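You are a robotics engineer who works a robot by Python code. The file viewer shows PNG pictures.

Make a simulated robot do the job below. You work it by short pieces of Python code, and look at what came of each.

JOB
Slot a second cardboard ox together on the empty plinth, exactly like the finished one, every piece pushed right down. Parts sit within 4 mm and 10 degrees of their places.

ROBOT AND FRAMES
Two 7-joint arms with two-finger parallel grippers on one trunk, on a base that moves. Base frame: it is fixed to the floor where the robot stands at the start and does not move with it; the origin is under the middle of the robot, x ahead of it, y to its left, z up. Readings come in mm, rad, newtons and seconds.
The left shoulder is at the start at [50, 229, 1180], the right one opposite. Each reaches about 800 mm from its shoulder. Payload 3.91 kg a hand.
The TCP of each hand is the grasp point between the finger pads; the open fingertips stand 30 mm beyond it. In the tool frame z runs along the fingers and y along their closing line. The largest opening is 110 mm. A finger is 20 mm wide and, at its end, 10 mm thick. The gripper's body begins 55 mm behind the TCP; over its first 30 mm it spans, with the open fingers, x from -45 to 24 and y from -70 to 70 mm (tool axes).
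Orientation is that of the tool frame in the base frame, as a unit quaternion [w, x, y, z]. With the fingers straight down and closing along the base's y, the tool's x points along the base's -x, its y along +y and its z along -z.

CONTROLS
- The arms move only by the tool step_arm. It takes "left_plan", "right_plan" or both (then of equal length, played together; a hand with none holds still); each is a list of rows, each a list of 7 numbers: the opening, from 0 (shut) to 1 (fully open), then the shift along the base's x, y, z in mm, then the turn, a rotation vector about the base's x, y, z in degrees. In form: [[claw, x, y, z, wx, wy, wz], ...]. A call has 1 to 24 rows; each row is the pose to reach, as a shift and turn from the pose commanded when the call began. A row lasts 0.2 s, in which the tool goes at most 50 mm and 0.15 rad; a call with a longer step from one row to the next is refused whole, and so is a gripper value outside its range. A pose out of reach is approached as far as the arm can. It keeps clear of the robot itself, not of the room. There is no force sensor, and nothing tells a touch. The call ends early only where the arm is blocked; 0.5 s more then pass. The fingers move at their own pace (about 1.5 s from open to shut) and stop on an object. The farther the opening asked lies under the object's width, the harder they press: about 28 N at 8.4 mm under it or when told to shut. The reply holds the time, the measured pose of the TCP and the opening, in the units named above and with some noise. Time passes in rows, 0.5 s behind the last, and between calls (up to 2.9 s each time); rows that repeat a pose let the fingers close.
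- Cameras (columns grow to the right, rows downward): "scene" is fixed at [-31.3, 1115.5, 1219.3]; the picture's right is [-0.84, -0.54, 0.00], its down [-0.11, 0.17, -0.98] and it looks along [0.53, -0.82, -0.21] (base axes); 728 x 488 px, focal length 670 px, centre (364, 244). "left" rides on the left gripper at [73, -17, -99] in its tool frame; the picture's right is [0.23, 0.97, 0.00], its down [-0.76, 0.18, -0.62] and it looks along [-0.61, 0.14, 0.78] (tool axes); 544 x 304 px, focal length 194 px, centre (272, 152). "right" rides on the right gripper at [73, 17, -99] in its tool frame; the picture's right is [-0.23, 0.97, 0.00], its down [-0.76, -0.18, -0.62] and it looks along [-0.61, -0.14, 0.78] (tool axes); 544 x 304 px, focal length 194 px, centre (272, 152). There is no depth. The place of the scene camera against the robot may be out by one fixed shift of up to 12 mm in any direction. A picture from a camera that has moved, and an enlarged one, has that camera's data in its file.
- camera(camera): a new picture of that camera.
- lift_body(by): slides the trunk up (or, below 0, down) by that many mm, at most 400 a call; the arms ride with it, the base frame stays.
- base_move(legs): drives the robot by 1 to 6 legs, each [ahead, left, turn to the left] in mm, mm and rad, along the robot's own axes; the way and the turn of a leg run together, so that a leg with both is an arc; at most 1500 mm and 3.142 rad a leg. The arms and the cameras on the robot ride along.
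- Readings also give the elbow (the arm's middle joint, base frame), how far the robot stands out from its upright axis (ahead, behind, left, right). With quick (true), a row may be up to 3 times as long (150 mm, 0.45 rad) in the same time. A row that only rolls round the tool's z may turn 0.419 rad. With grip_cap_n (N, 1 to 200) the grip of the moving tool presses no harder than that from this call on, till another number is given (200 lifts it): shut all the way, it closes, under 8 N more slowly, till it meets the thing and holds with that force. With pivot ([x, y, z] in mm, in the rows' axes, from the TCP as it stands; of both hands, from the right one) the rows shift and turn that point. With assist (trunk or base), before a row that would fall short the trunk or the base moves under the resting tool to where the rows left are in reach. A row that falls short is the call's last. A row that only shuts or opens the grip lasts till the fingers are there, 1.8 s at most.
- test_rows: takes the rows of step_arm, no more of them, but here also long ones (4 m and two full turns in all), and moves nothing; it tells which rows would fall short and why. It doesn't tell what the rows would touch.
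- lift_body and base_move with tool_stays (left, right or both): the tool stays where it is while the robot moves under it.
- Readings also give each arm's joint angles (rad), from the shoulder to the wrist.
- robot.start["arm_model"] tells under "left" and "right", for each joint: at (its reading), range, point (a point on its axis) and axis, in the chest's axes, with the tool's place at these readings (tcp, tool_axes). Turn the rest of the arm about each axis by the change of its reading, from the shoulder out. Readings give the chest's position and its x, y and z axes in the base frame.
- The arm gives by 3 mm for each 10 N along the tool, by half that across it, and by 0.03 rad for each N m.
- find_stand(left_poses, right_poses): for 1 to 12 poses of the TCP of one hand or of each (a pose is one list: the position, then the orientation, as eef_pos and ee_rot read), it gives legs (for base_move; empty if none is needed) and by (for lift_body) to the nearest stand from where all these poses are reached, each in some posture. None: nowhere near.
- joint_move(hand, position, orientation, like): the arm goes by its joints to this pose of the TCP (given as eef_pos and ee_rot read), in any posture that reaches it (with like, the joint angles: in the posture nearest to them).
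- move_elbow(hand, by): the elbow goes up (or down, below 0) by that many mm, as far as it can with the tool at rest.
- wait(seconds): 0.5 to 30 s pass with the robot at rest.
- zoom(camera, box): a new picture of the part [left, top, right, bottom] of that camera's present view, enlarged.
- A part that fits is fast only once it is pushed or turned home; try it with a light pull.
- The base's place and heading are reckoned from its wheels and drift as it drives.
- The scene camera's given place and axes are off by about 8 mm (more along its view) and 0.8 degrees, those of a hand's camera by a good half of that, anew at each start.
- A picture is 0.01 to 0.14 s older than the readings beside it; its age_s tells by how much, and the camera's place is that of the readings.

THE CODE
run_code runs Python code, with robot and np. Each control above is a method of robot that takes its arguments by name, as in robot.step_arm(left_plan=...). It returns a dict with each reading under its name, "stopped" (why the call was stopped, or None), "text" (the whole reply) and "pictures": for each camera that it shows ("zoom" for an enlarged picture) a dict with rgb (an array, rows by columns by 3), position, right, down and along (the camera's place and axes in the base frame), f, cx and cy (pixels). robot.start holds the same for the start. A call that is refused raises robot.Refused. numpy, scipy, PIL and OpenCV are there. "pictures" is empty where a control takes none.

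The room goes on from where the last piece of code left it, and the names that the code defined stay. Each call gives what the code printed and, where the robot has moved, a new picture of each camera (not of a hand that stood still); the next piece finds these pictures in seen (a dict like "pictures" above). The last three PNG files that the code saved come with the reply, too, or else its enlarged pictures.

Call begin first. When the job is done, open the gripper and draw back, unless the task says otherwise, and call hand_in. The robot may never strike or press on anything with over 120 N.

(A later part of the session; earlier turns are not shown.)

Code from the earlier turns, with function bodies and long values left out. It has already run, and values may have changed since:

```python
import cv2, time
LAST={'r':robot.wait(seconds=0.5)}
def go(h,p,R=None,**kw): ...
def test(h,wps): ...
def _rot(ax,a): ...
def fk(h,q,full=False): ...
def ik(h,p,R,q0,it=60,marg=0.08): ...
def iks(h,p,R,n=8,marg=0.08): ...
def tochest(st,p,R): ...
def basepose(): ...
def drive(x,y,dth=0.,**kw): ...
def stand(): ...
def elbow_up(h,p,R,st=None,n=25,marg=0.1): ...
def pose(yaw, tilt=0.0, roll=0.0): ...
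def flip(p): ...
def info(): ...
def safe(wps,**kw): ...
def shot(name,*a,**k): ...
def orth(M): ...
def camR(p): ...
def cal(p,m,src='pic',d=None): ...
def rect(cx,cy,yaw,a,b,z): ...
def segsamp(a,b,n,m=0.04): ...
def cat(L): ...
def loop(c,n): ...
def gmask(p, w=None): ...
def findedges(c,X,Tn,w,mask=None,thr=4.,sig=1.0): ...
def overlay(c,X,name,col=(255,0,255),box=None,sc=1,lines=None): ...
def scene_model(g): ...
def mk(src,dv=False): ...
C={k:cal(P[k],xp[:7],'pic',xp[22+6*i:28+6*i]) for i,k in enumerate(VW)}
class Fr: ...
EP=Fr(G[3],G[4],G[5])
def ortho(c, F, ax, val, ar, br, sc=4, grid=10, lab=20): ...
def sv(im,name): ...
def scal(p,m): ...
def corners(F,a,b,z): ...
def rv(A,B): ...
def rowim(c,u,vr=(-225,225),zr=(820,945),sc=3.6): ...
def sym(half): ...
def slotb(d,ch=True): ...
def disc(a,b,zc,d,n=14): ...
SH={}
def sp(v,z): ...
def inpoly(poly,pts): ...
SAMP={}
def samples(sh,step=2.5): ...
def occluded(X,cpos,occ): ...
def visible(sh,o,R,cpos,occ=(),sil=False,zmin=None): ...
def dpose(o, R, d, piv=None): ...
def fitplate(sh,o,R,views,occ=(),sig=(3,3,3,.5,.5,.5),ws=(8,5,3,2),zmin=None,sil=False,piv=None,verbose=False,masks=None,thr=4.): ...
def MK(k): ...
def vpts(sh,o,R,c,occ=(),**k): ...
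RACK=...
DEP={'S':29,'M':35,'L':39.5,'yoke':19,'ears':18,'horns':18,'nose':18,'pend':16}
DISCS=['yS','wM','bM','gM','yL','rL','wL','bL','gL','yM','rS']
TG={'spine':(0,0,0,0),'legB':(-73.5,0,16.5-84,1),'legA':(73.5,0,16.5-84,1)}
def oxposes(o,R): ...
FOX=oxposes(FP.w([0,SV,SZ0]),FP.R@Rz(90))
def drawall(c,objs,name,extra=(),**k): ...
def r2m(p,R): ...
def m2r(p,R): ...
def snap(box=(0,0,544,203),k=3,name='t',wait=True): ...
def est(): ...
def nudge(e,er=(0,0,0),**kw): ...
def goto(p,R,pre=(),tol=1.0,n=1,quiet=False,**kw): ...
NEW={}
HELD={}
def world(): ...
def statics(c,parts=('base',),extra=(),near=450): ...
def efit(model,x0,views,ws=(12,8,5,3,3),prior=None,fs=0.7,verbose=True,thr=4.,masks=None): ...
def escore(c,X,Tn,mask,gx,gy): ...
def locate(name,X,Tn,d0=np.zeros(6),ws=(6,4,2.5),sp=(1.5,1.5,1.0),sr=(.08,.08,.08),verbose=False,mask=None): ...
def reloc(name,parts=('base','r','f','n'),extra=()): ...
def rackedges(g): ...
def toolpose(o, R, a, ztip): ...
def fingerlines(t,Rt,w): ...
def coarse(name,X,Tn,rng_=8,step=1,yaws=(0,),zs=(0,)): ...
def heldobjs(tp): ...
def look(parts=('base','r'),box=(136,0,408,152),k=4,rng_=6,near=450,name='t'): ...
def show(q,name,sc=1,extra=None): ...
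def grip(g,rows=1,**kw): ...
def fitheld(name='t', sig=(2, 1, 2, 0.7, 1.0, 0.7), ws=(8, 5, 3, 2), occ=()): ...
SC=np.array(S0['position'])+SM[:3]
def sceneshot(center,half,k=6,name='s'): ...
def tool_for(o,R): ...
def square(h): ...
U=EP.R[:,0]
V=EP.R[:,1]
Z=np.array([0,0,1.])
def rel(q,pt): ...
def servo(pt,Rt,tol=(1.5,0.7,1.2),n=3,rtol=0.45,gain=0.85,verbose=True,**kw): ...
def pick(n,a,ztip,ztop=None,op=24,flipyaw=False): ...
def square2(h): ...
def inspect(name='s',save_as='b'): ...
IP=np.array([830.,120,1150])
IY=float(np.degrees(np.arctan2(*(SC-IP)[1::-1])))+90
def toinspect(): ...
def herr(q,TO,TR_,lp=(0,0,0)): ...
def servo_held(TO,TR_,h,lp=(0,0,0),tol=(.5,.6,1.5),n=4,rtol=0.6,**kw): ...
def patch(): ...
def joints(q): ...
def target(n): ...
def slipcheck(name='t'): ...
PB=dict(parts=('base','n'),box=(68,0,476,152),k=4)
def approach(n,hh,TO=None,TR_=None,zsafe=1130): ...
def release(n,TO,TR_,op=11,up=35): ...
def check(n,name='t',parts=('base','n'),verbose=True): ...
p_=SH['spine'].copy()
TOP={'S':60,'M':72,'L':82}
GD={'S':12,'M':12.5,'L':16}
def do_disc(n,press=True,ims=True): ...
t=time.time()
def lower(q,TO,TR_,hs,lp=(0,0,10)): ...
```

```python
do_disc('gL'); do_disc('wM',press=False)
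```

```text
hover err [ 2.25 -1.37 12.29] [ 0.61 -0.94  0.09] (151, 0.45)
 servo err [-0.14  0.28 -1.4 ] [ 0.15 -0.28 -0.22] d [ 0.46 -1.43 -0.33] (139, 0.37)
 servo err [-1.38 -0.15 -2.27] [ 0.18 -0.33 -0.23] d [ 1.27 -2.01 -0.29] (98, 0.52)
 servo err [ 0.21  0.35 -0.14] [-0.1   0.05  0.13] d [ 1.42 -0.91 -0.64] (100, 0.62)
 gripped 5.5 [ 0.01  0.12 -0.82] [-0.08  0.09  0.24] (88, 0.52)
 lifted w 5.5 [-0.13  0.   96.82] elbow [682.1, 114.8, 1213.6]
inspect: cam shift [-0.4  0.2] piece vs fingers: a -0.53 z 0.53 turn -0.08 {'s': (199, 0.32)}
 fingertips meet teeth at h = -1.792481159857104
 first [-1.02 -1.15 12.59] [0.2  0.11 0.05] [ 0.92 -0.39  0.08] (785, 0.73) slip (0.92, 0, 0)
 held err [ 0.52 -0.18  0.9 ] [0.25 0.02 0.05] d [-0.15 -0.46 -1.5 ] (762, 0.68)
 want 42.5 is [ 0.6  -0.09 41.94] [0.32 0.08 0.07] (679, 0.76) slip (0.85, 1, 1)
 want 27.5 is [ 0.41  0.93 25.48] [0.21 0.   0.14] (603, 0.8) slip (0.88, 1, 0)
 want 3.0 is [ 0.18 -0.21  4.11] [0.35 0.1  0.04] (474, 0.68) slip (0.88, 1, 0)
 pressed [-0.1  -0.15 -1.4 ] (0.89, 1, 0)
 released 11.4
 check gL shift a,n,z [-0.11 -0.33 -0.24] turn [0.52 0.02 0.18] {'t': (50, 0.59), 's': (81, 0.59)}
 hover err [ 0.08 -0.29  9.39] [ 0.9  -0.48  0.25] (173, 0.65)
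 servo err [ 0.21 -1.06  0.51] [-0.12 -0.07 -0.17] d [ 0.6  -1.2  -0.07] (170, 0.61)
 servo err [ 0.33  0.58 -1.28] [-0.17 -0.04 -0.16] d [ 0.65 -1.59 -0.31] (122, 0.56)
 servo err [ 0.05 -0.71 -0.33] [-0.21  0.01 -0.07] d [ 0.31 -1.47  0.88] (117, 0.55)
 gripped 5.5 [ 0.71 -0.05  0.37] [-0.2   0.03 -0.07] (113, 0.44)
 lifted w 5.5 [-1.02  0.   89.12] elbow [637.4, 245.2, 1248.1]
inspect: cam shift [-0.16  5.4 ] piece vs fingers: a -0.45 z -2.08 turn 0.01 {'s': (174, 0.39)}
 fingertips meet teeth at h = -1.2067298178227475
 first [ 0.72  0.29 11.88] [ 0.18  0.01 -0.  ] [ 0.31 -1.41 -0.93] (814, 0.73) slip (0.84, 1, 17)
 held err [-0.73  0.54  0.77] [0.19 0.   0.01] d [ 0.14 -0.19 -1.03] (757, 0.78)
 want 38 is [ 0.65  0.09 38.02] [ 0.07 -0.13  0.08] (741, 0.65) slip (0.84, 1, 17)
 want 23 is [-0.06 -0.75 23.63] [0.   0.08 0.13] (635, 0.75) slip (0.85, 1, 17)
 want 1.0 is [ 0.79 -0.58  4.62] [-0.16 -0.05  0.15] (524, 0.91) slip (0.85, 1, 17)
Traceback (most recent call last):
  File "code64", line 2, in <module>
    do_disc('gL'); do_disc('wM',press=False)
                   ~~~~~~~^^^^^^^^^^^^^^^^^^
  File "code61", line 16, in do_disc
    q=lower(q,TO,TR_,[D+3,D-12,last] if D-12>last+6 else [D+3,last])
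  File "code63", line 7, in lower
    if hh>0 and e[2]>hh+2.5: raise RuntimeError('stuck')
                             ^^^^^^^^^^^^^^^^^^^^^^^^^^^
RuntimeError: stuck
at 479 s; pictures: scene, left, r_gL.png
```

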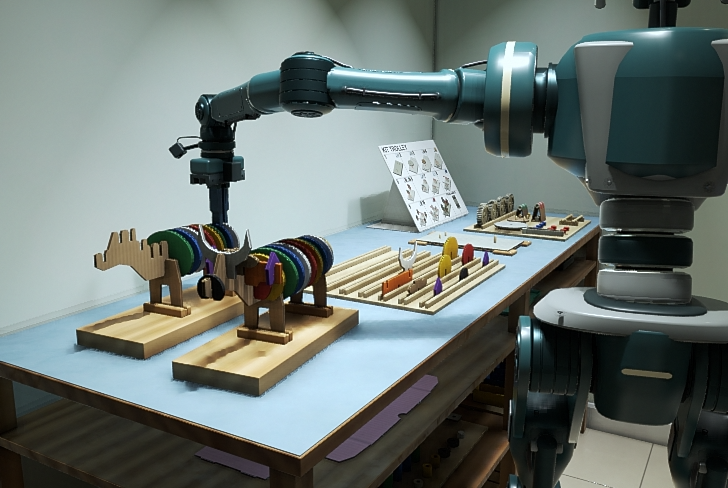

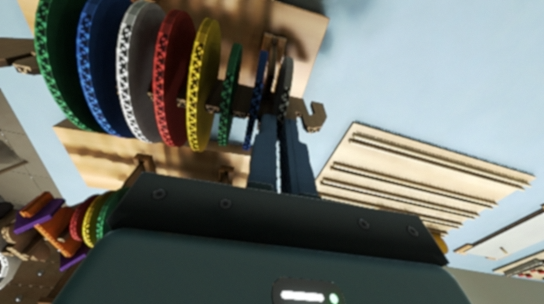

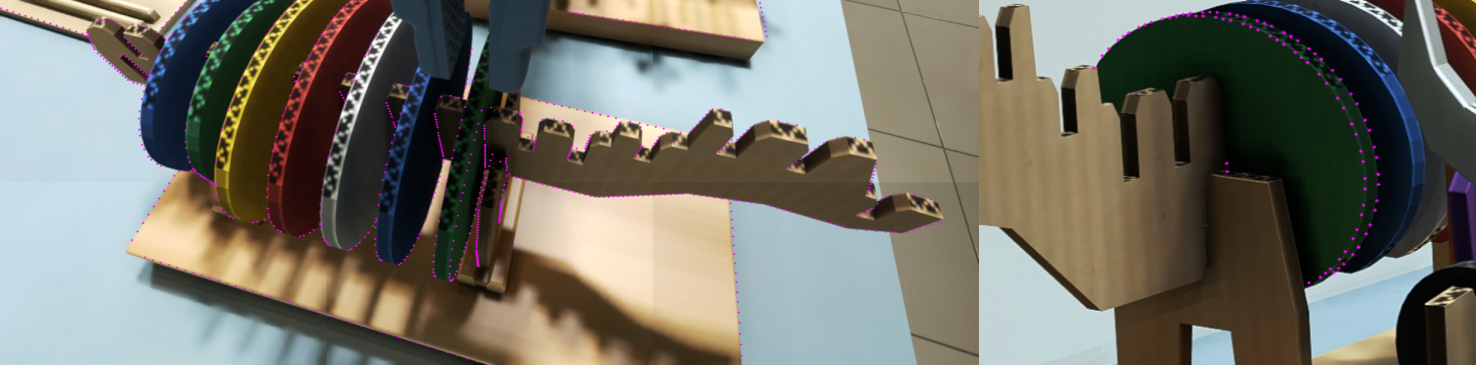

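```python
n='wM'; TO,TR_=target(n)
def spinecheck(name='s',save_as='b'):
    sceneshot(EP.w([0,20,945]),(175,85),name=name); oc=[v for k,v in world().items() if k!='n_spine']
    d,(o2,R2)=fitplate(*NEW['spine'],[name],oc,sig=(1.5,.3,3,.3,2,.3),piv=(0,0,16),ws=(20,12,6,3,2),sil=True)
    print(' spine shift',d[:3],'turn',d[3:],'z at legs',[round(float((o2+R2@[a,0,0])[2]),1) for a in (-73.5,73.5)],efit.q)
    if save_as: drawall(C[name],NEW,save_as,extra=list(FOX.values()))
spinecheck(save_as='a')
nudge(5*Z,vs=2); q=look(**PB); print(herr(q,TO,TR_,(0,0,10)),slipcheck(),q['w'])
spinecheck()
```

```text
spine shift [ 0.03 -0.2   1.55] turn [-0.24 -0.99  0.13] z at legs [915.7, 918.2] {'s': (186, 0.48)}
(array([-0.01, -0.46,  6.05]), array([0.03, 0.04, 0.18])) (0.85, 1, 17) 5.5
 spine shift [ 0.17 -0.15  0.65] turn [-0.17  0.07 -0.03] z at legs [916.1, 916.0] {'s': (188, 0.55)}
at 481 s; pictures: scene, a.png, b.png
```

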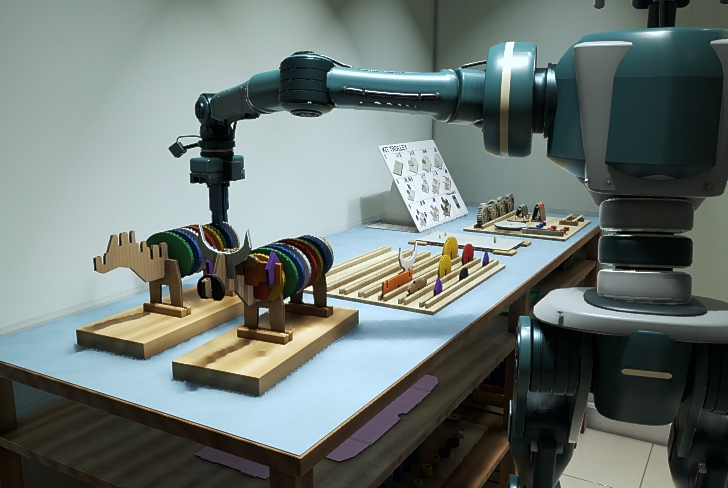

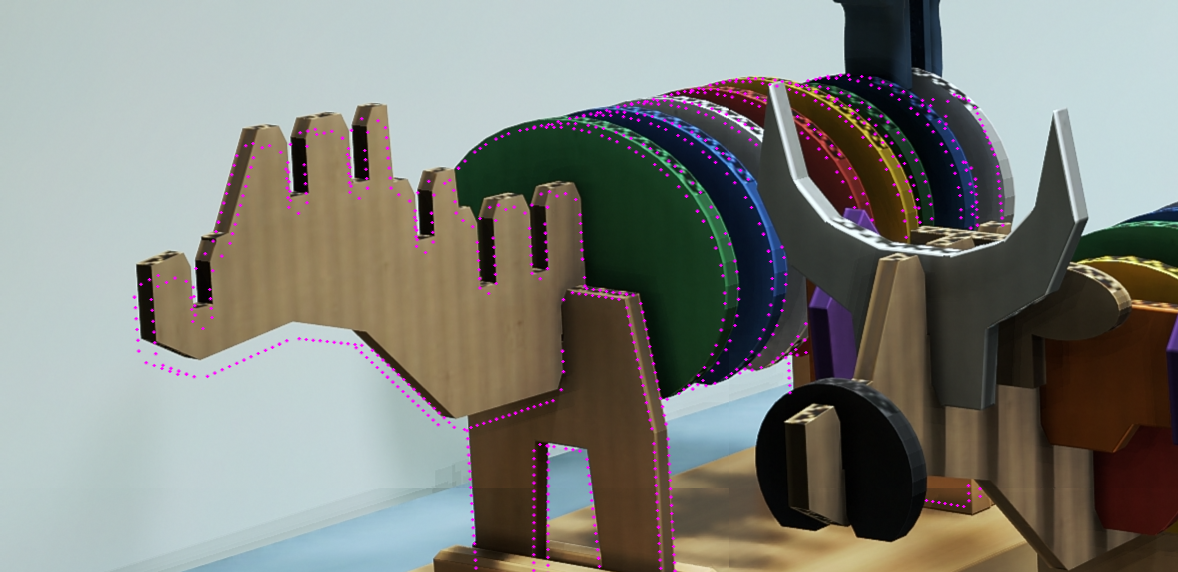

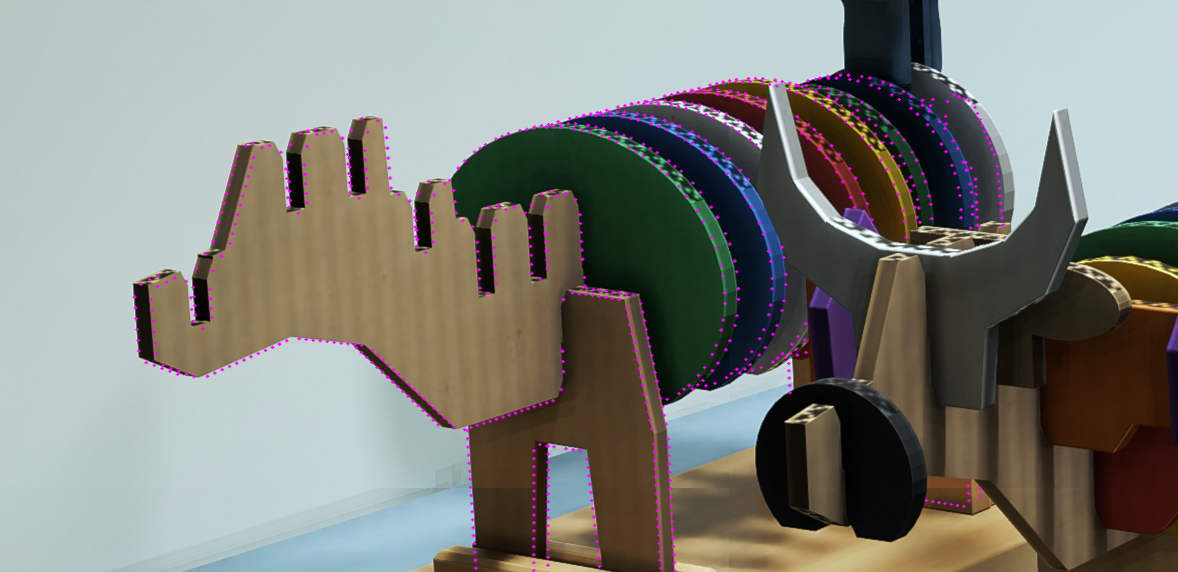

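```python
release(n,TO,TR_); q,ob,oc=check(n)
def inspect(name='s',save_as='b'):
    LAST['r']=robot.wait(seconds=0.5); tp=est(); n=list(HELD)[0]; sh,o,R=heldobjs(tp)[0]; poly=SH[sh]
    ctr=o+R@[(poly[:,0].min()+poly[:,0].max())/2,0,poly[:,1].max()/2+15]
    sceneshot(ctr,(np.ptp(poly[:,0])/2+18,np.ptp(poly[:,1])/2+42),6,name); c=C[name]
    c['_im']=cv2.GaussianBlur(c['rgb'].astype(np.float32),(0,0),1.0)
    s=np.sign((SC-tp[0])@tp[1][:,1])
    Xf,Tf=cat([segsamp([x,s*7,8],[x,s*7,25],16) for x in (-10.8,10.8)]+[segsamp([x,s*7,-30],[x,s*7,0],24) for x in (-11,11)]+[segsamp([-7,s*7,31],[7,s*7,31],20)])
    Xp,Tp,_=samples(sh); v=visible(sh,o,R,c['position'],sil=True)
    Xt=(Xp@R.T+o-tp[0])@tp[1]; v&=~((np.abs(Xt[:,0])<14)&(Xt[:,2]<34)); piv=(tp[0]+tp[1]@[0,0,22]-o)@R
    def model(x,k):
        sft=tp[1]@[x[0],0,x[1]]; o2,R2=dpose(o+sft,R,np.array([x[2],0,x[3],0,x[4],0]),piv)
        return c,np.vstack([Xf@tp[1].T+tp[0]+sft,Xp[v]@R2.T+o2]),np.vstack([Tf@tp[1].T,Tp[v]@R2.T])
    gy,gx=np.gradient(cv2.GaussianBlur(c['rgb'].astype(np.float32),(0,0),2.0),axis=(0,1)); m=np.zeros(c['rgb'].shape[:2],np.uint8); nf=len(Xf)
    def sc(x,sl):
        _,X,Tn=model(x,0); return escore(c,X[sl],Tn[sl],m,gx,gy)
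    _,a0,b0=max((sc([a,b,0,0,0],slice(0,nf))-3*abs(b+0.4),a,b) for a in np.arange(-4,4.1,.5) for b in np.arange(-3,2.6,.5))
    _,a1,b1,t1=max((sc([a0,b0,a,b,t],slice(nf,None)),a,b,t) for a in np.arange(-4,4.1,.7) for b in np.arange(-12,4.1,.7) for t in (-4,-2,0,2,4))
    x=efit(model,[a0,b0,a1,b1,t1],[name],ws=(5,3),prior=lambda x:[x[2]/3,x[3]/10,x[4]/3,(x[1]+.4)/0.7],masks={name:m},verbose=False,thr=2.5)
    print('inspect: cam shift',x[:2],'piece vs fingers: a %.2f z %.2f turn %.2f'%tuple(x[2:]),efit.q)
    inspect.im=overlay(c,model(x,0)[1],save_as,sc=1.3)
    o2,R2=dpose(o,R,np.array([x[2],0,x[3],0,x[4],0]),piv)
    return x,(sh,tp[1].T@(o2-tp[0]),tp[1].T@R2)
def toinspect():
    t0,R0_=est(); mid=(t0+IP)/2; mid[2]=1130; mid[0]=max(mid[0],700)
    goto(IP,pose(IY),pre=[(np.r_[t0[:2],1090],R0_),(mid,pose((93+IY)/2))],n=0,quiet=True,vs=25,ws=5)
n='yS'; pick(n,0,60-20); toinspect(); x,h=inspect(); snap((136,0,408,152),4); print(slipcheck())
```

```text
released 11.3
 check wM shift a,n,z [0.61 0.23 0.21] turn [0.31 0.07 0.58] {'t': (52, 0.61), 's': (46, 0.63)}
 hover err [-0.31 -1.96  8.71] [ 0.76 -0.54 -0.03] (139, 0.7)
 servo err [1.41 0.09 0.44] [ 0.19 -0.2   0.02] d [ 0.64 -1.64  0.  ] (137, 0.66)
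 servo err [-0.03 -0.27  1.99] [ 0.12 -0.27  0.05] d [ 1.82 -2.94 -0.09] (86, 0.47)
 servo err [-0.94  0.26 -1.41] [ 0.16 -0.26  0.03] d [ 0.06 -0.56 -0.62] (84, 0.35)
 servo err [-0.18 -0.62  0.78] [ 0.09 -0.2   0.13] d [ 2.88 -2.62 -0.69] (85, 0.59)
 gripped 5.5 [-0.64  0.22 -0.7 ] [ 0.05 -0.19  0.18] (79, 0.65)
 lifted w 5.5 [ 0.69  0.   70.7 ] elbow [680.8, 95.6, 1192.6]
inspect: cam shift [-0.26 -0.54] piece vs fingers: a -0.11 z -0.46 turn 0.02 {'s': (149, 0.34)}
(0.8, 0, 0)
at 504 s; pictures: scene, left, b.png
```

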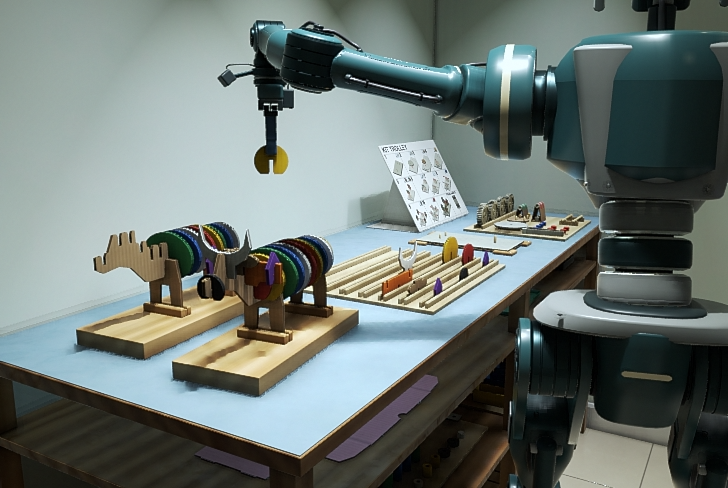

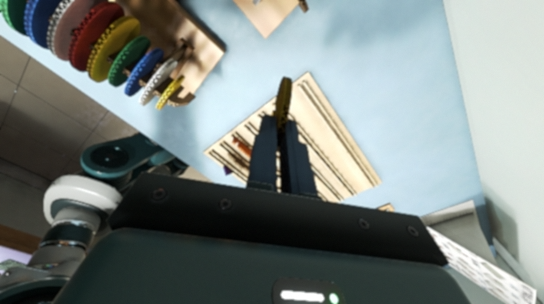

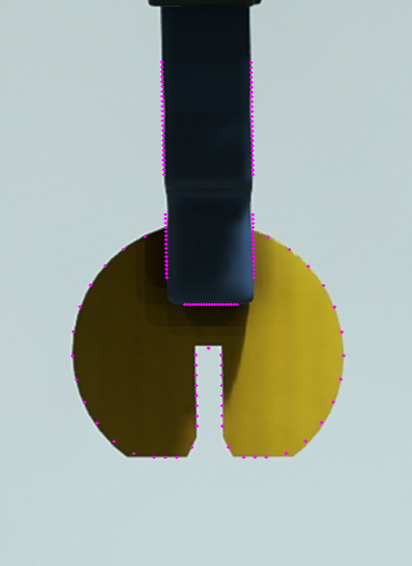

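```python
def approach(n,hh,TO=None,TR_=None,zsafe=1130):
    if TO is None: TO,TR_=target(n)
    pt,Rt=tool_for(TO,TR_); t0,R0_=est()
    goto(pt+[0,0,hh+18],Rt,pre=[(np.r_[pt[:2],max(zsafe,pt[2]+hh+40)],Rt)],n=0,quiet=True,vs=25,ws=5)
    q=look(rng_=8,**PB); e,er=herr(q,TO,TR_); s=slipcheck(); print(' first',e-[0,0,hh],er,q['d'][:3],q['fq'],'slip',s)
    if np.abs(e[:2]).max()>10: raise RuntimeError('big')
    if abs(s[2]-SLIP0[0])>3: raise RuntimeError('slipped')
    nudge(-EP.R@(e-[0,0,hh]),-0.7*EP.R@er,vs=10)
    return servo_held(TO,TR_,hh,tol=(.9,.9,2.5),rtol=0.6,n=3,**PB),TO,TR_
SLIP0=[0]
def report(n):
    q,ob,oc=check(n)
    im=overlay(C['s'],vpts(*ob,C['s'],oc),None); im2=cv2.resize(show(q,None,extra=vpts(*ob,C['t'],oc)),None,fx=.6,fy=.6,interpolation=cv2.INTER_AREA)
    H=im2.shape[0]; im=cv2.resize(im,(int(im.shape[1]*H/im.shape[0]),H)); sv(np.hstack([im2,im]),'r_'+n)
HELD[n]=square2(h); D=29; hmin=(D+24.0)-(HELD[n][1][2]-31); print(hmin)
q,TO,TR_=approach(n,D+26)
q=lower(q,TO,TR_,[D+3,D-8,hmin+2])
release(n,TO,TR_); report(n); spinecheck(save_as=None)
```

```text
12.836810972617485
 first [ 1.22  0.61 16.02] [0.19 0.01 0.33] [ 0.85 -0.81 -0.71] (739, 0.72) slip (0.88, 0, 0)
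 held err [1.43 0.37 1.3 ] [ 0.11 -0.01 -0.13] d [ 1.43 -0.46 -0.65] (676, 0.55)
 held err [-0.19 -0.58  0.6 ] [ 0.17 -0.   -0.16] d [ 1.93 -1.09 -2.09] (657, 0.59)
 want 32 is [ 0.06 -0.84 31.58] [ 0.09  0.02 -0.1 ] (574, 0.5) slip (0.92, 0, 0)
 want 21 is [ 0.02 -0.91 20.73] [ 0.09  0.03 -0.12] (537, 0.5) slip (0.9, 0, 0)
 want 14.836810972617485 is [-0.46 -0.26 15.88] [ 0.12  0.09 -0.19] (468, 0.86) slip (0.88, 0, 0)
 released 11.2
 check yS shift a,n,z [-0.04  0.51  0.24] turn [ 0.38  0.04 -0.1 ] {'t': (37, 0.31), 's': (20, 0.35)}
 spine shift [ 0.71 -0.23  0.69] turn [-0.14 -0.01  0.38] z at legs [916.1, 916.1] {'s': (166, 0.44)}
at 516 s; pictures: scene, left, r_yS.png
```

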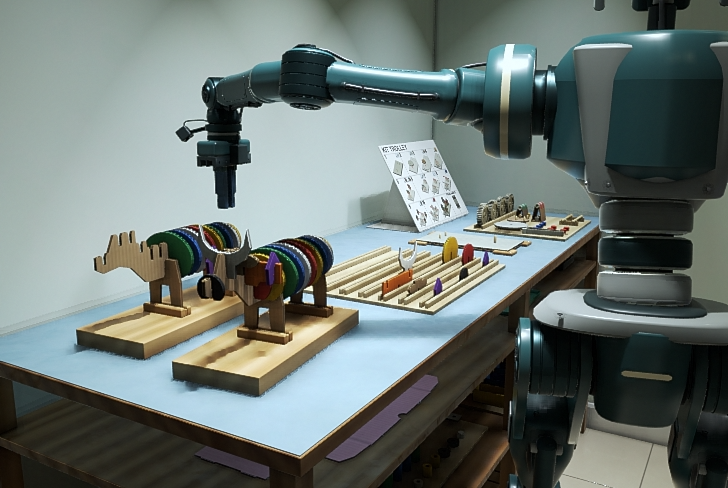

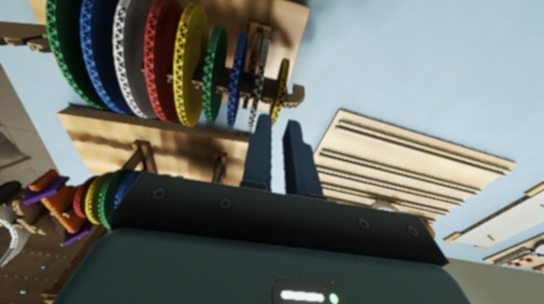

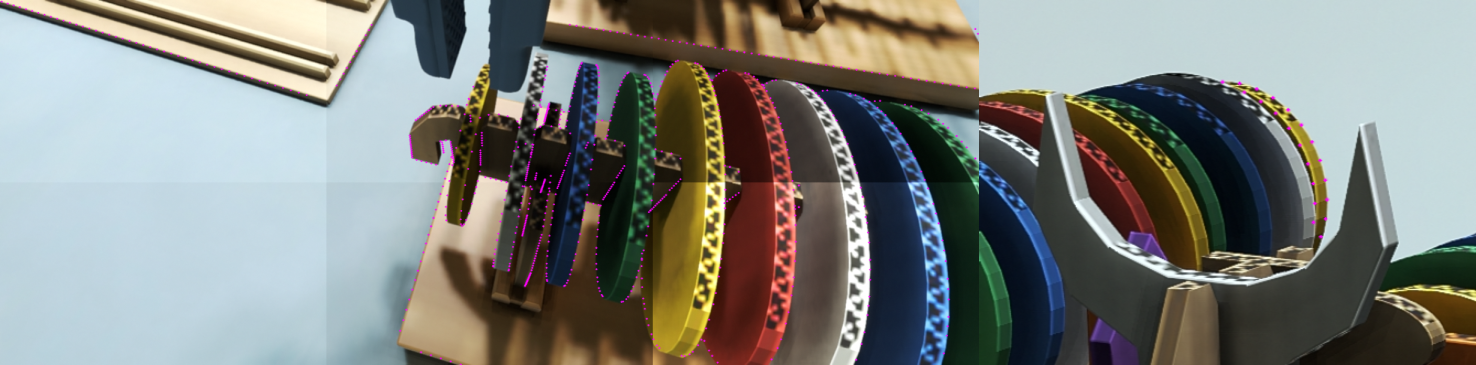

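```python
def grab(n,a,ztip,ztop=None,**kw):
    pick(n,a,ztip,ztop,**kw); toinspect(); x,h=inspect(save_as=None); snap((136,0,408,152),4); s=slipcheck(); SLIP0[0]=s[2]; print(' slip',s)
    if abs(x[2])>2 or abs(x[3])>3 or abs(x[4])>2 or abs(s[2])>3: sv(inspect.im,'b'); raise RuntimeError('in-hand pose odd')
    HELD[n]=square2(h); print(' in hand',HELD[n][1])
n='yM'; grab(n,0,72-19); D=35; hmin=(D+24.0)-(HELD[n][1][2]-31); print(hmin)
q,TO,TR_=approach(n,D+26,zsafe=1110)
q=lower(q,TO,TR_,[D+3,D-10,hmin+2.5])
release(n,TO,TR_); report(n); spinecheck(save_as=None)
n='rS'; grab(n,18,37); sv(inspect.im,'b')
```

```text
hover err [-1.27 -0.83  9.63] [ 0.48 -1.61 -0.64] (126, 0.37)
 servo err [ 0.92 -1.15  0.25] [ 0.28 -0.2  -0.23] d [-0.37 -1.64  0.97] (122, 0.41)
 servo err [ 1.28 -0.53  0.23] [ 0.2  -0.13 -0.21] d [ 0.23 -3.27  0.47] (101, 0.34)
 servo err [-0.02 -0.25  0.25] [ 0.24 -0.14 -0.23] d [-0.36 -1.92  0.06] (101, 0.36)
 gripped 5.3 [ 0.27  0.07 -0.23] [ 0.22 -0.15  0.05] (91, 0.37)
 lifted w 5.3 [ 0.04  0.   83.23] elbow [661.9, -31.8, 1164.2]
inspect: cam shift [-0.71 -0.22] piece vs fingers: a -0.48 z -7.71 turn -0.15 {'s': (179, 0.45)}
 slip (0.71, 2, 19)
Traceback (most recent call last):
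  File "code68", line 6, in <module>
    n='yM'; grab(n,0,72-19); D=35; hmin=(D+24.0)-(HELD[n][1][2]-31); print(hmin)
            ~~~~^^^^^^^^^^^
  File "code68", line 4, in grab
    if abs(x[2])>2 or abs(x[3])>3 or abs(x[4])>2 or abs(s[2])>3: sv(inspect.im,'b'); raise RuntimeError('in-hand pose odd')
                                                                                     ^^^^^^^^^^^^^^^^^^^^^^^^^^^^^^^^^^^^^^
RuntimeError: in-hand pose odd
at 536 s; pictures: scene, left, b.png
```

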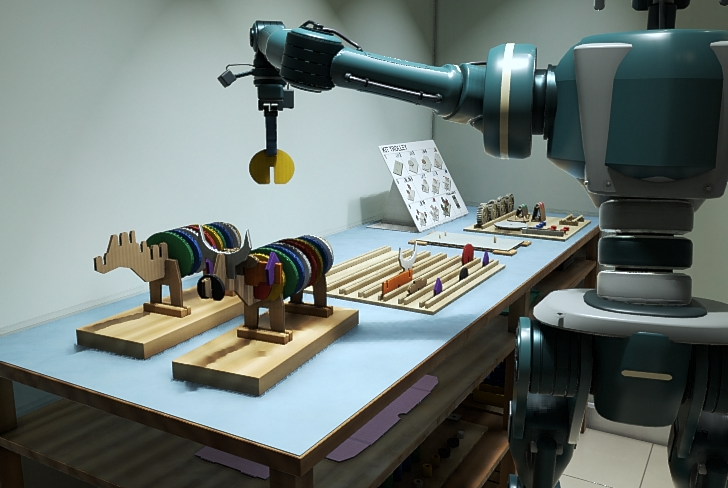

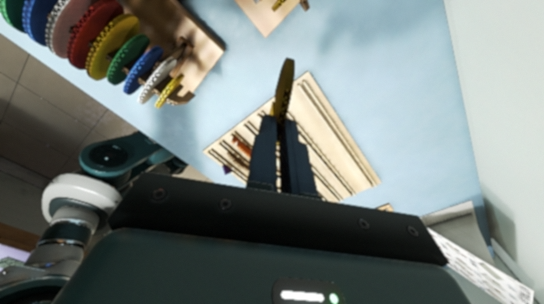

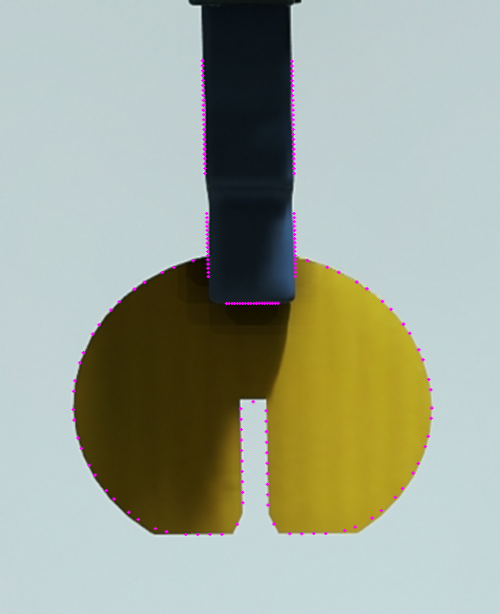

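```python
x,h=inspect(save_as=None); HELD[n]=square2(h); print(HELD[n][1]); D=35; hmin=(D+24.0)-(HELD[n][1][2]-31); print(hmin)
q,TO,TR_=approach(n,D+26,zsafe=1110)
q=lower(q,TO,TR_,[D+3,D-10,max(hmin+2.5,5)])
release(n,TO,TR_); report(n); spinecheck(save_as=None)
```

```text
inspect: cam shift [-0.62 -0.38] piece vs fingers: a -0.43 z -7.68 turn -0.17 {'s': (179, 0.41)}
[ 0.31  0.   90.9 ]
-0.8999713804792009
 first [ 0.15  1.63 15.72] [ 0.28 -0.23  0.1 ] [-0.3  -0.16 -1.28] (744, 0.66) slip (0.82, 2, 19)
 held err [ 1.57 -1.12 -0.12] [ 0.27 -0.22  0.05] d [-0.72  0.14 -1.66] (712, 0.72)
 held err [-0.64 -0.25 -0.55] [ 0.24 -0.24  0.13] d [-1.07 -0.79 -0.86] (703, 0.59)
 want 38 is [-1.06 -0.53 39.11] [ 0.24 -0.19  0.14] (597, 0.55) slip (0.85, 2, 19)
 want 38 is [-0.12 -0.51 38.12] [ 0.33 -0.2   0.08] (591, 0.52) slip (0.85, 2, 19)
 want 25 is [ 0.21  0.23 25.4 ] [ 0.22 -0.   -0.06] (522, 0.7) slip (0.85, 2, 19)
 want 5 is [ 0.15 -0.06  5.45] [ 0.29 -0.1  -0.16] (443, 0.79) slip (0.85, 2, 19)
 released 11.3
 check yM shift a,n,z [0.07 0.24 0.04] turn [-0.01  0.17  0.24] {'t': (60, 0.42), 's': (72, 0.44)}
 spine shift [ 0.91 -0.27  0.76] turn [-0.14 -0.01  0.71] z at legs [916.2, 916.2] {'s': (152, 0.44)}
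at 552 s; pictures: scene, left, r_yM.png
```

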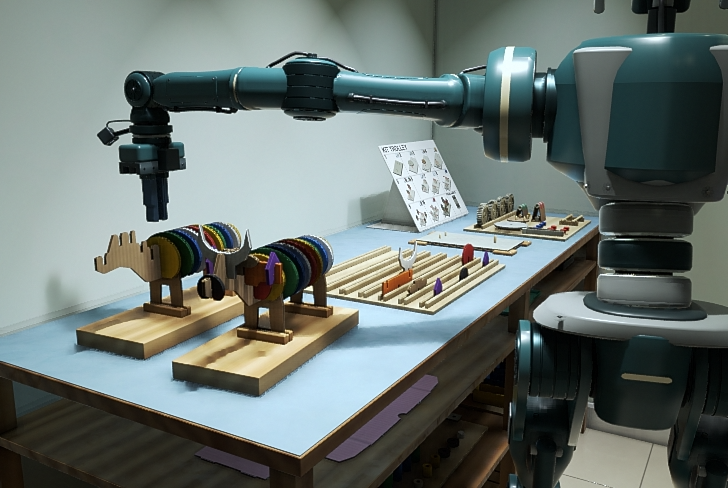

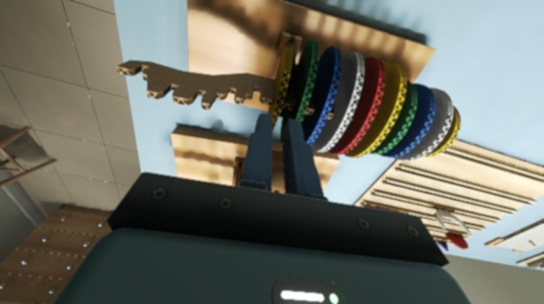

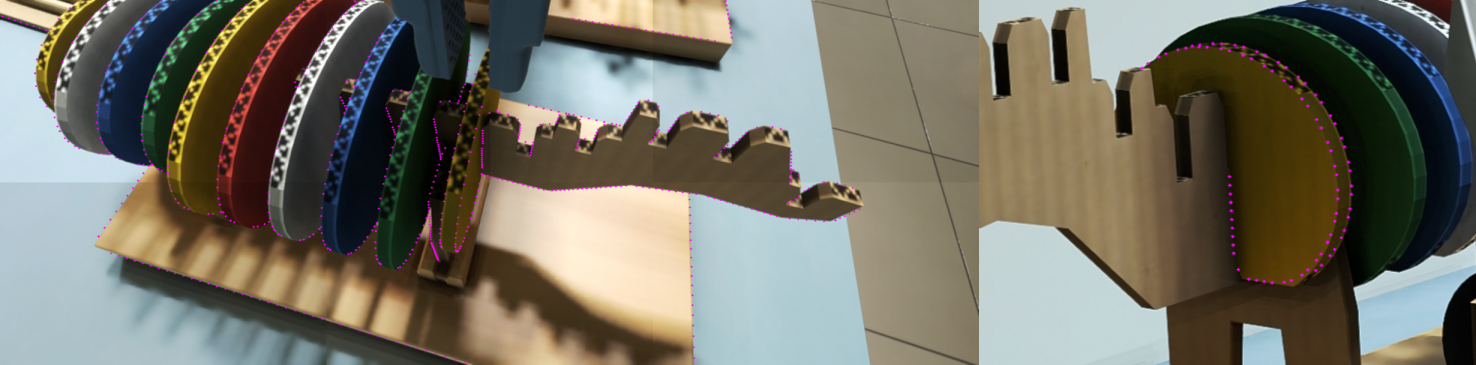

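```python
def sl(tag):
    snap((136,0,408,152),4); s=slipcheck(); print(' slip',tag,s,LAST['r']['time'],LAST['r']['left_gripper_width']); return s
def grab(n,a,ztip,ztop=None,**kw):
    pick(n,a,ztip,ztop,**kw); sl('lifted'); toinspect(); x,h=inspect(save_as=None); s=sl('at IP'); SLIP0[0]=s[2]
    if abs(x[2])>2 or abs(x[3])>9 or abs(x[4])>2: sv(inspect.im,'b'); raise RuntimeError('in-hand pose odd')
    HELD[n]=square2(h); print(' in hand',HELD[n][1])
n='rS'; grab(n,18,32); sv(inspect.im,'b')
```

```text
hover err [ 1.89 -3.73 10.97] [ 1.2  -2.47  0.89] (75, 0.53)
 servo err [-1.07  0.97 -0.55] [-0.12  0.03 -0.26] d [ 1.93 -1.29  0.27] (71, 0.45)
 servo err [ 0.85  0.95 -0.65] [-0.15  0.05 -0.25] d [ 1.24 -2.25  0.31] (62, 0.59)
 servo err [0.06 0.43 0.29] [-0.1   0.11 -0.25] d [ 0.97 -0.66  0.96] (63, 0.59)
 gripped 5.2 [-0.55  0.29  0.31] [-0.11  0.12 -0.31] (56, 0.76)
 lifted w 5.2 [18.44  0.   61.72] elbow [665.3, -17.6, 1161.0]
 slip lifted (0.98, 0, 0) 565.6 5.2
inspect: cam shift [0.21 0.37] piece vs fingers: a 0.08 z -1.54 turn -0.11 {'s': (147, 0.39)}
 slip at IP (0.76, 0, 0) 573.8 5.2
 in hand [18.28  0.   63.3 ]
at 574 s; pictures: scene, left, b.png
```

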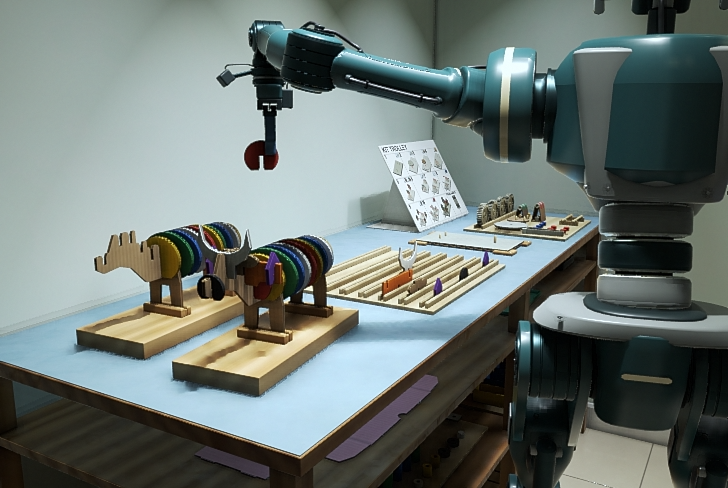

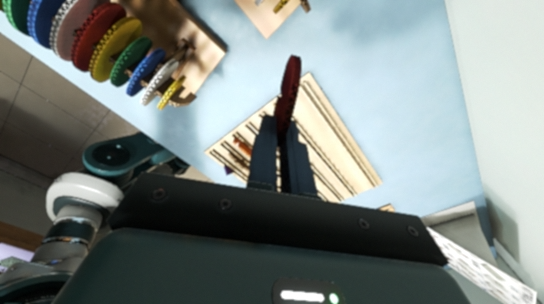

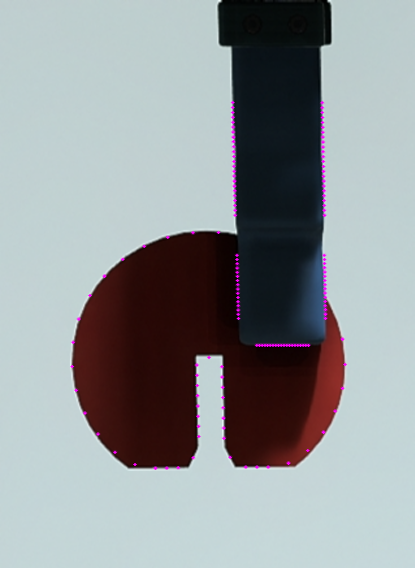

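```python
D=29
q,TO,TR_=approach(n,D+27,zsafe=1100)
q=lower(q,TO,TR_,[D+3,D-9,9])
release(n,TO,TR_,up=50); report(n); spinecheck(save_as=None)
```

```text
first [-0.03  1.49 15.99] [ 0.25 -0.35 -0.09] [-0.17  0.17 -0.7 ] (653, 0.76) slip (0.87, 0, 0)
 held err [-0.15 -0.73  1.48] [ 0.12  0.12 -0.13] d [-0.13 -0.2   0.06] (589, 0.66)
 want 32 is [-0.29  0.1  31.91] [ 0.09  0.16 -0.17] (441, 0.65) slip (0.92, 0, 0)
 want 20 is [ 0.41 -1.07 19.69] [ 0.07  0.14 -0.09] (386, 0.77) slip (0.91, 0, 0)
 want 9 is [ 0.68 -0.18  8.91] [ 0.06  0.13 -0.06] (324, 0.66) slip (0.92, 0, 0)
 released 11.1
 check rS shift a,n,z [-0.04  0.13 -0.41] turn [ 0.   -0.13  0.58] {'t': (41, 0.33), 's': (28, 0.39)}
 spine shift [ 0.78 -0.23  0.68] turn [-0.1   0.01  0.57] z at legs [916.1, 916.1] {'s': (131, 0.57)}
at 587 s; pictures: scene, left, r_rS.png
```

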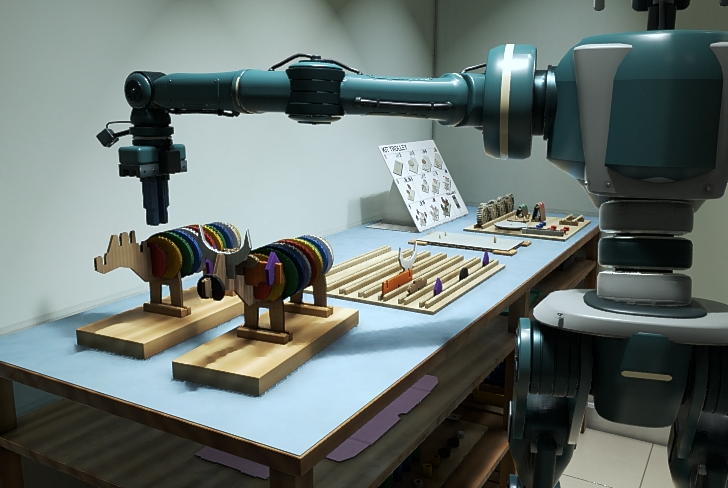

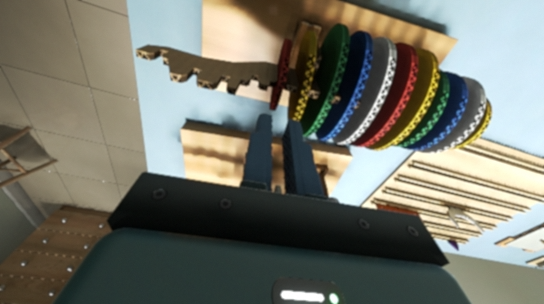

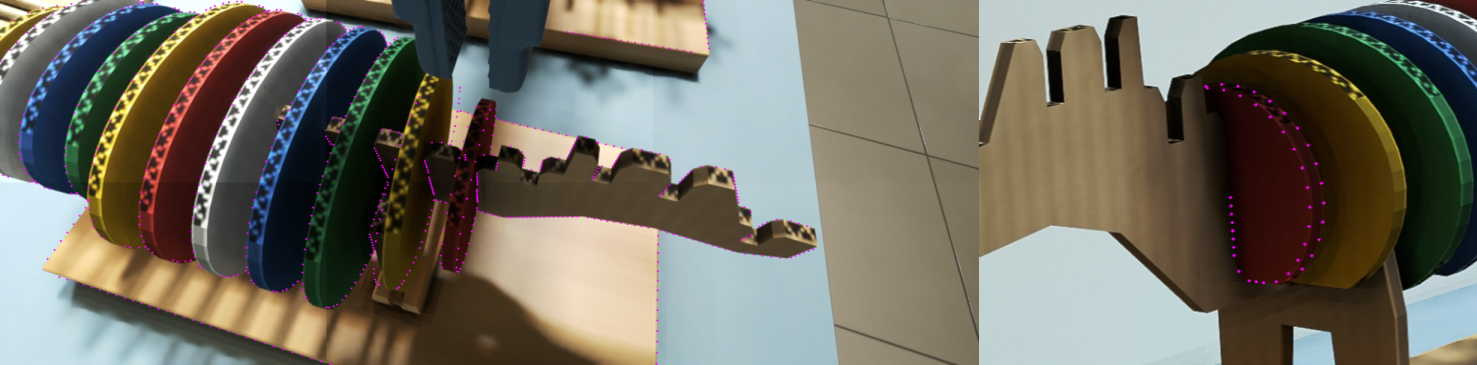

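```python
t0,R0_=est()
goto([800,150,1150],pose(183),pre=[(np.r_[t0[:2],1110],R0_)],n=0)
r=drive(136,150); print(stand())
def relocate():
    q=snap(); X,Tn=statics(C['t'],('base','r','f','n'),near=600); d0=coarse('t',X,Tn,9,1.5,yaws=np.arange(-1,1.01,.5)); print(coarse.top[:2])
    d=locate('t',X,Tn,d0,ws=(4,2.5,2),sp=(2,2,1.5),sr=(.1,.1,.4),verbose=True); print(d,'true-raw',q['true'][0]-q['raw'][0],rv(q['true'][1],q['raw'][1])); q['X']=X; return q
goto(EP.w([-35,60,1090]),pose(187.4,-8),n=0); q=relocate(); show(q,'a')
q=look(parts=('base',),box=(68,0,476,152),k=4,name='n4'); print(q['d'],q['fq'])
oc=[v for k,v in world().items() if k!='n_spine']
d,(o2,R2)=fitplate(*NEW['spine'],['n4'],oc,sig=(2,2,.5,.5,.2,.7),piv=(0,0,37),ws=(8,5,3,2),verbose=True); print(d,[EP.l(o2+R2@[a,0,60]) for a in (0,128,209)])
```

```text
at [ 800.2   148.44 1146.41] err [ 0.2  -1.56 -3.59] [ 0.42 -0.02  0.19] elbow z 1281.6 q [1.302, 2.243, -1.164, 1.637, -1.395, 1.756, 0.752]
None [135.5, 145.4, -1.25] [138.7, 147.8, 1224.5] -71.67557320899625
(np.float64(138.7), np.float64(147.8), np.float64(-71.67557320899625), np.float64(1224.5))
at [ 836.86  381.1  1091.47] err [0.06 0.92 1.47] [ 0.09 -0.03 -0.01] elbow z 1258.8 q [1.419, 2.396, -1.421, 1.426, -1.527, 1.506, 0.421]
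[[9867.74    0.     -1.5     0.      0.  ]
 [9266.06    0.     -1.5     0.     -0.5 ]]
{'t': (906, 0.64)}
[-0.28 -1.38 -0.33  0.05 -0.17 -0.04] true-raw [-0.58 -0.98 -0.33] [ 0.05 -0.17 -0.04]
[ 0.37  0.09 -0.66 -0.02  0.01  0.02] (151, 0.33)
{'n4': (272, 0.37)}
[ 1.21 -0.51 -0.92  0.14  0.24  0.22] [array([  0.01, -38.59, 974.48]), array([ -0.47,  89.41, 973.95]), array([ -0.77, 170.41, 973.61])]
at 593 s; pictures: scene, right, left, a.png
```

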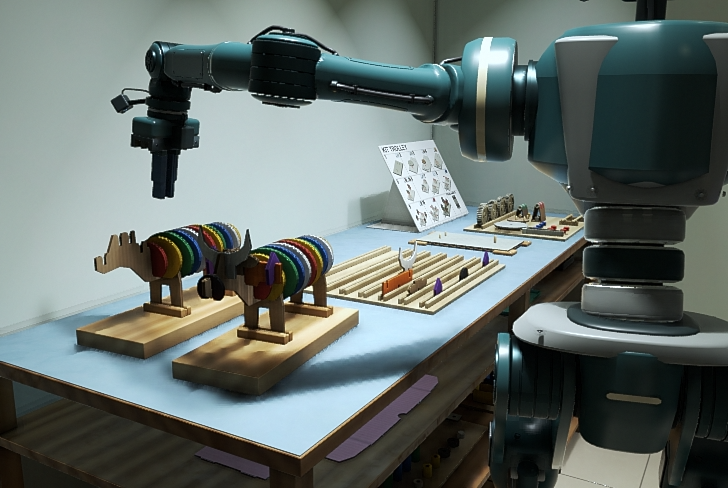

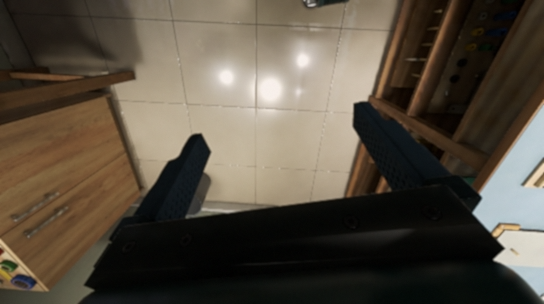

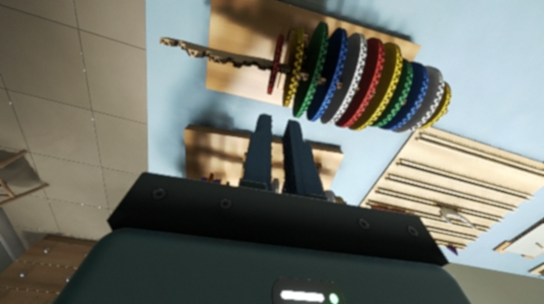

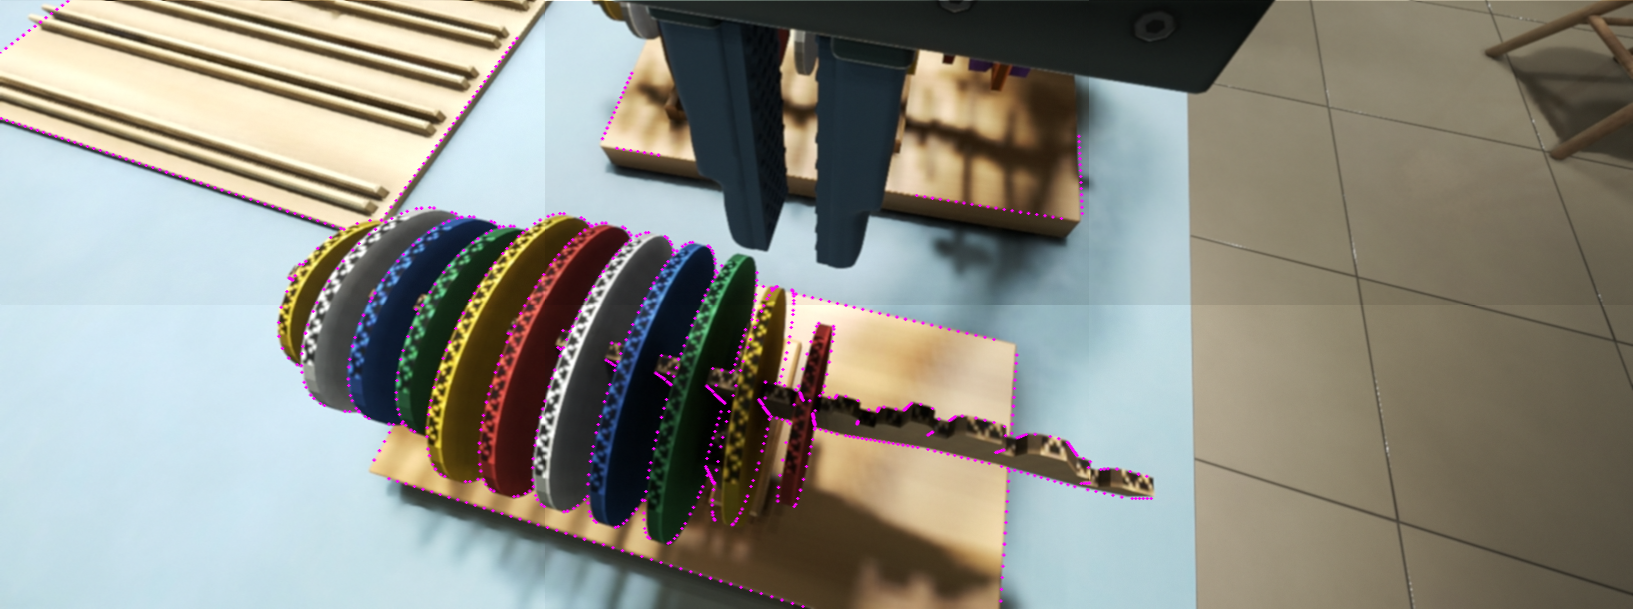

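```python
for k in list(NEW):
    if not k.startswith('leg'): sh_,o_,R_=NEW[k]; NEW[k]=(sh_,o_+0.7*V+0.1*U,R_)
for k in ('yoke','ears','horns','nose','pendA','pendB'): TG[k]=(TG[k][0],TG[k][1],TG[k][2]-0.3,TG[k][3])
RB=dict(parts=('base','r'),box=(136,0,408,152))
n='yoke'; grab(n,18,20); sv(inspect.im,'b')
```

```text
hover err [ 0.56 -0.13  5.8 ] [ 0.68 -0.3   0.19] (133, 0.44)
 servo err [-0.06 -0.87  0.27] [-0.15 -0.04 -0.15] d [ 0.39 -1.25 -0.08] (130, 0.52)
 servo err [2.54 0.99 3.05] [-0.26  0.02 -0.12] d [ 2.42 -0.79  0.07] (70, 0.53)
 servo err [-6.18 -0.37 -0.33] [-0.24  0.02 -0.05] d [-3.8  -1.04  0.16] (72, 0.28)
 servo err [-1.69  3.78  0.  ] [-0.2  -0.09 -0.03] d [-4.87  3.86  0.48] (60, 0.56)
 servo err [ 0.61 -5.73 -0.07] [-0.16 -0.02  0.05] d [-3.17 -3.88  0.15] (54, 0.54)
 gripped 4.7 [5.46 4.44 0.49] [ 0.05  0.44 -0.1 ] (60, 0.61)
 lifted w 4.7 [12.61  0.   49.46] elbow [671.5, 257.5, 1220.5]
 slip lifted (0.98, 0, 0) 607.7 4.7
inspect: cam shift [-0.25  0.18] piece vs fingers: a -2.21 z -2.00 turn 0.10 {'s': (196, 0.45)}
 slip at IP (0.69, 0, 0) 615.9 4.7
Traceback (most recent call last):
  File "code73", line 6, in <module>
    n='yoke'; grab(n,18,20); sv(inspect.im,'b')
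              ~~~~^^^^^^^^^
  File "code70", line 6, in grab
    if abs(x[2])>2 or abs(x[3])>9 or abs(x[4])>2: sv(inspect.im,'b'); raise RuntimeError('in-hand pose odd')
                                                                      ^^^^^^^^^^^^^^^^^^^^^^^^^^^^^^^^^^^^^^
RuntimeError: in-hand pose odd
at 616 s; pictures: scene, left, b.png
```

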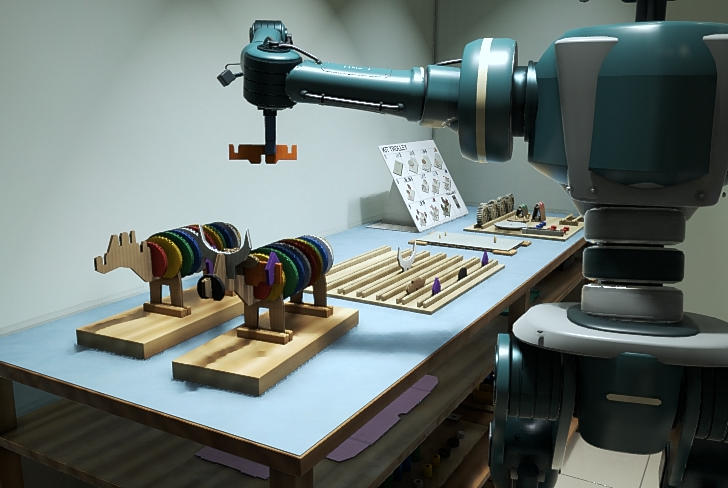

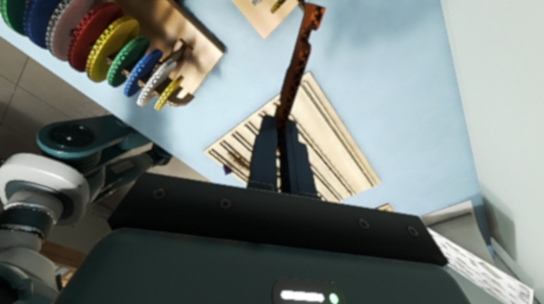

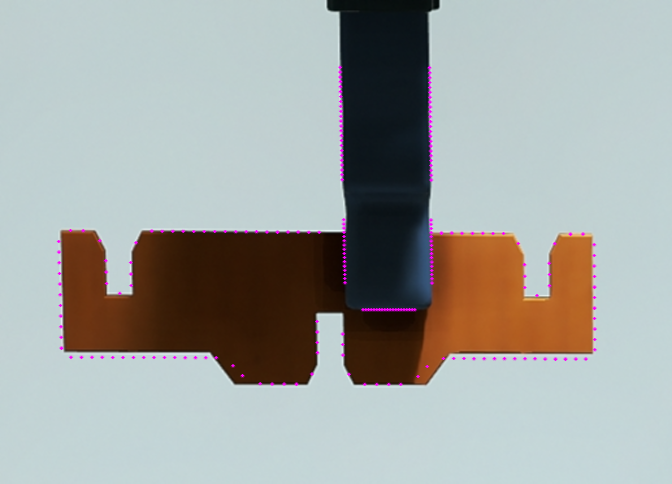

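```python
x,h=inspect(save_as=None); HELD[n]=square2(h); print(HELD[n][1]); SLIP0[0]=0
TO,TR_=target(n); TOb=TO-1.4*U
q,_,_=approach(n,48,TOb,TR_,zsafe=1110)
show(q,'a',extra=vpts(*heldobjs(q['true'])[0],C['t']))
q=lower(q,TOb,TR_,[42]); q=lower(q,TOb,TR_,[22])
sceneshot(TO+[0,0,40],(90,65)); overlay(C['s'],vpts(*heldobjs(q['true'])[0],C['s'],list(world().values())),'b',sc=1.3)
```

```text
inspect: cam shift [-0.34  0.2 ] piece vs fingers: a -2.18 z -2.01 turn 0.06 {'s': (202, 0.44)}
[14.82  0.   51.45]
 first [ 4.11 -0.73 17.44] [ 0.44 -0.32 -0.11] [ 0.62  0.97 -0.59] (617, 0.69) slip (0.77, 0, 0)
 held err [-1.47  0.1  -0.69] [-0.1  -0.1  -0.14] d [ 0.83 -0.03 -1.15] (535, 0.63)
 held err [-0.53  0.41 -0.74] [-0.08 -0.1  -0.14] d [2.1  0.75 0.23] (515, 0.59)
 want 42 is [-0.43  0.41 43.68] [-0.07 -0.1  -0.12] (499, 0.53) slip (0.79, 1, 0)
 want 22 is [ 0.39  0.66 18.87] [-0.06 -0.01 -0.06] (325, 0.68) slip (0.84, 0, 0)
at 627 s; pictures: scene, left, a.png, b.png
```

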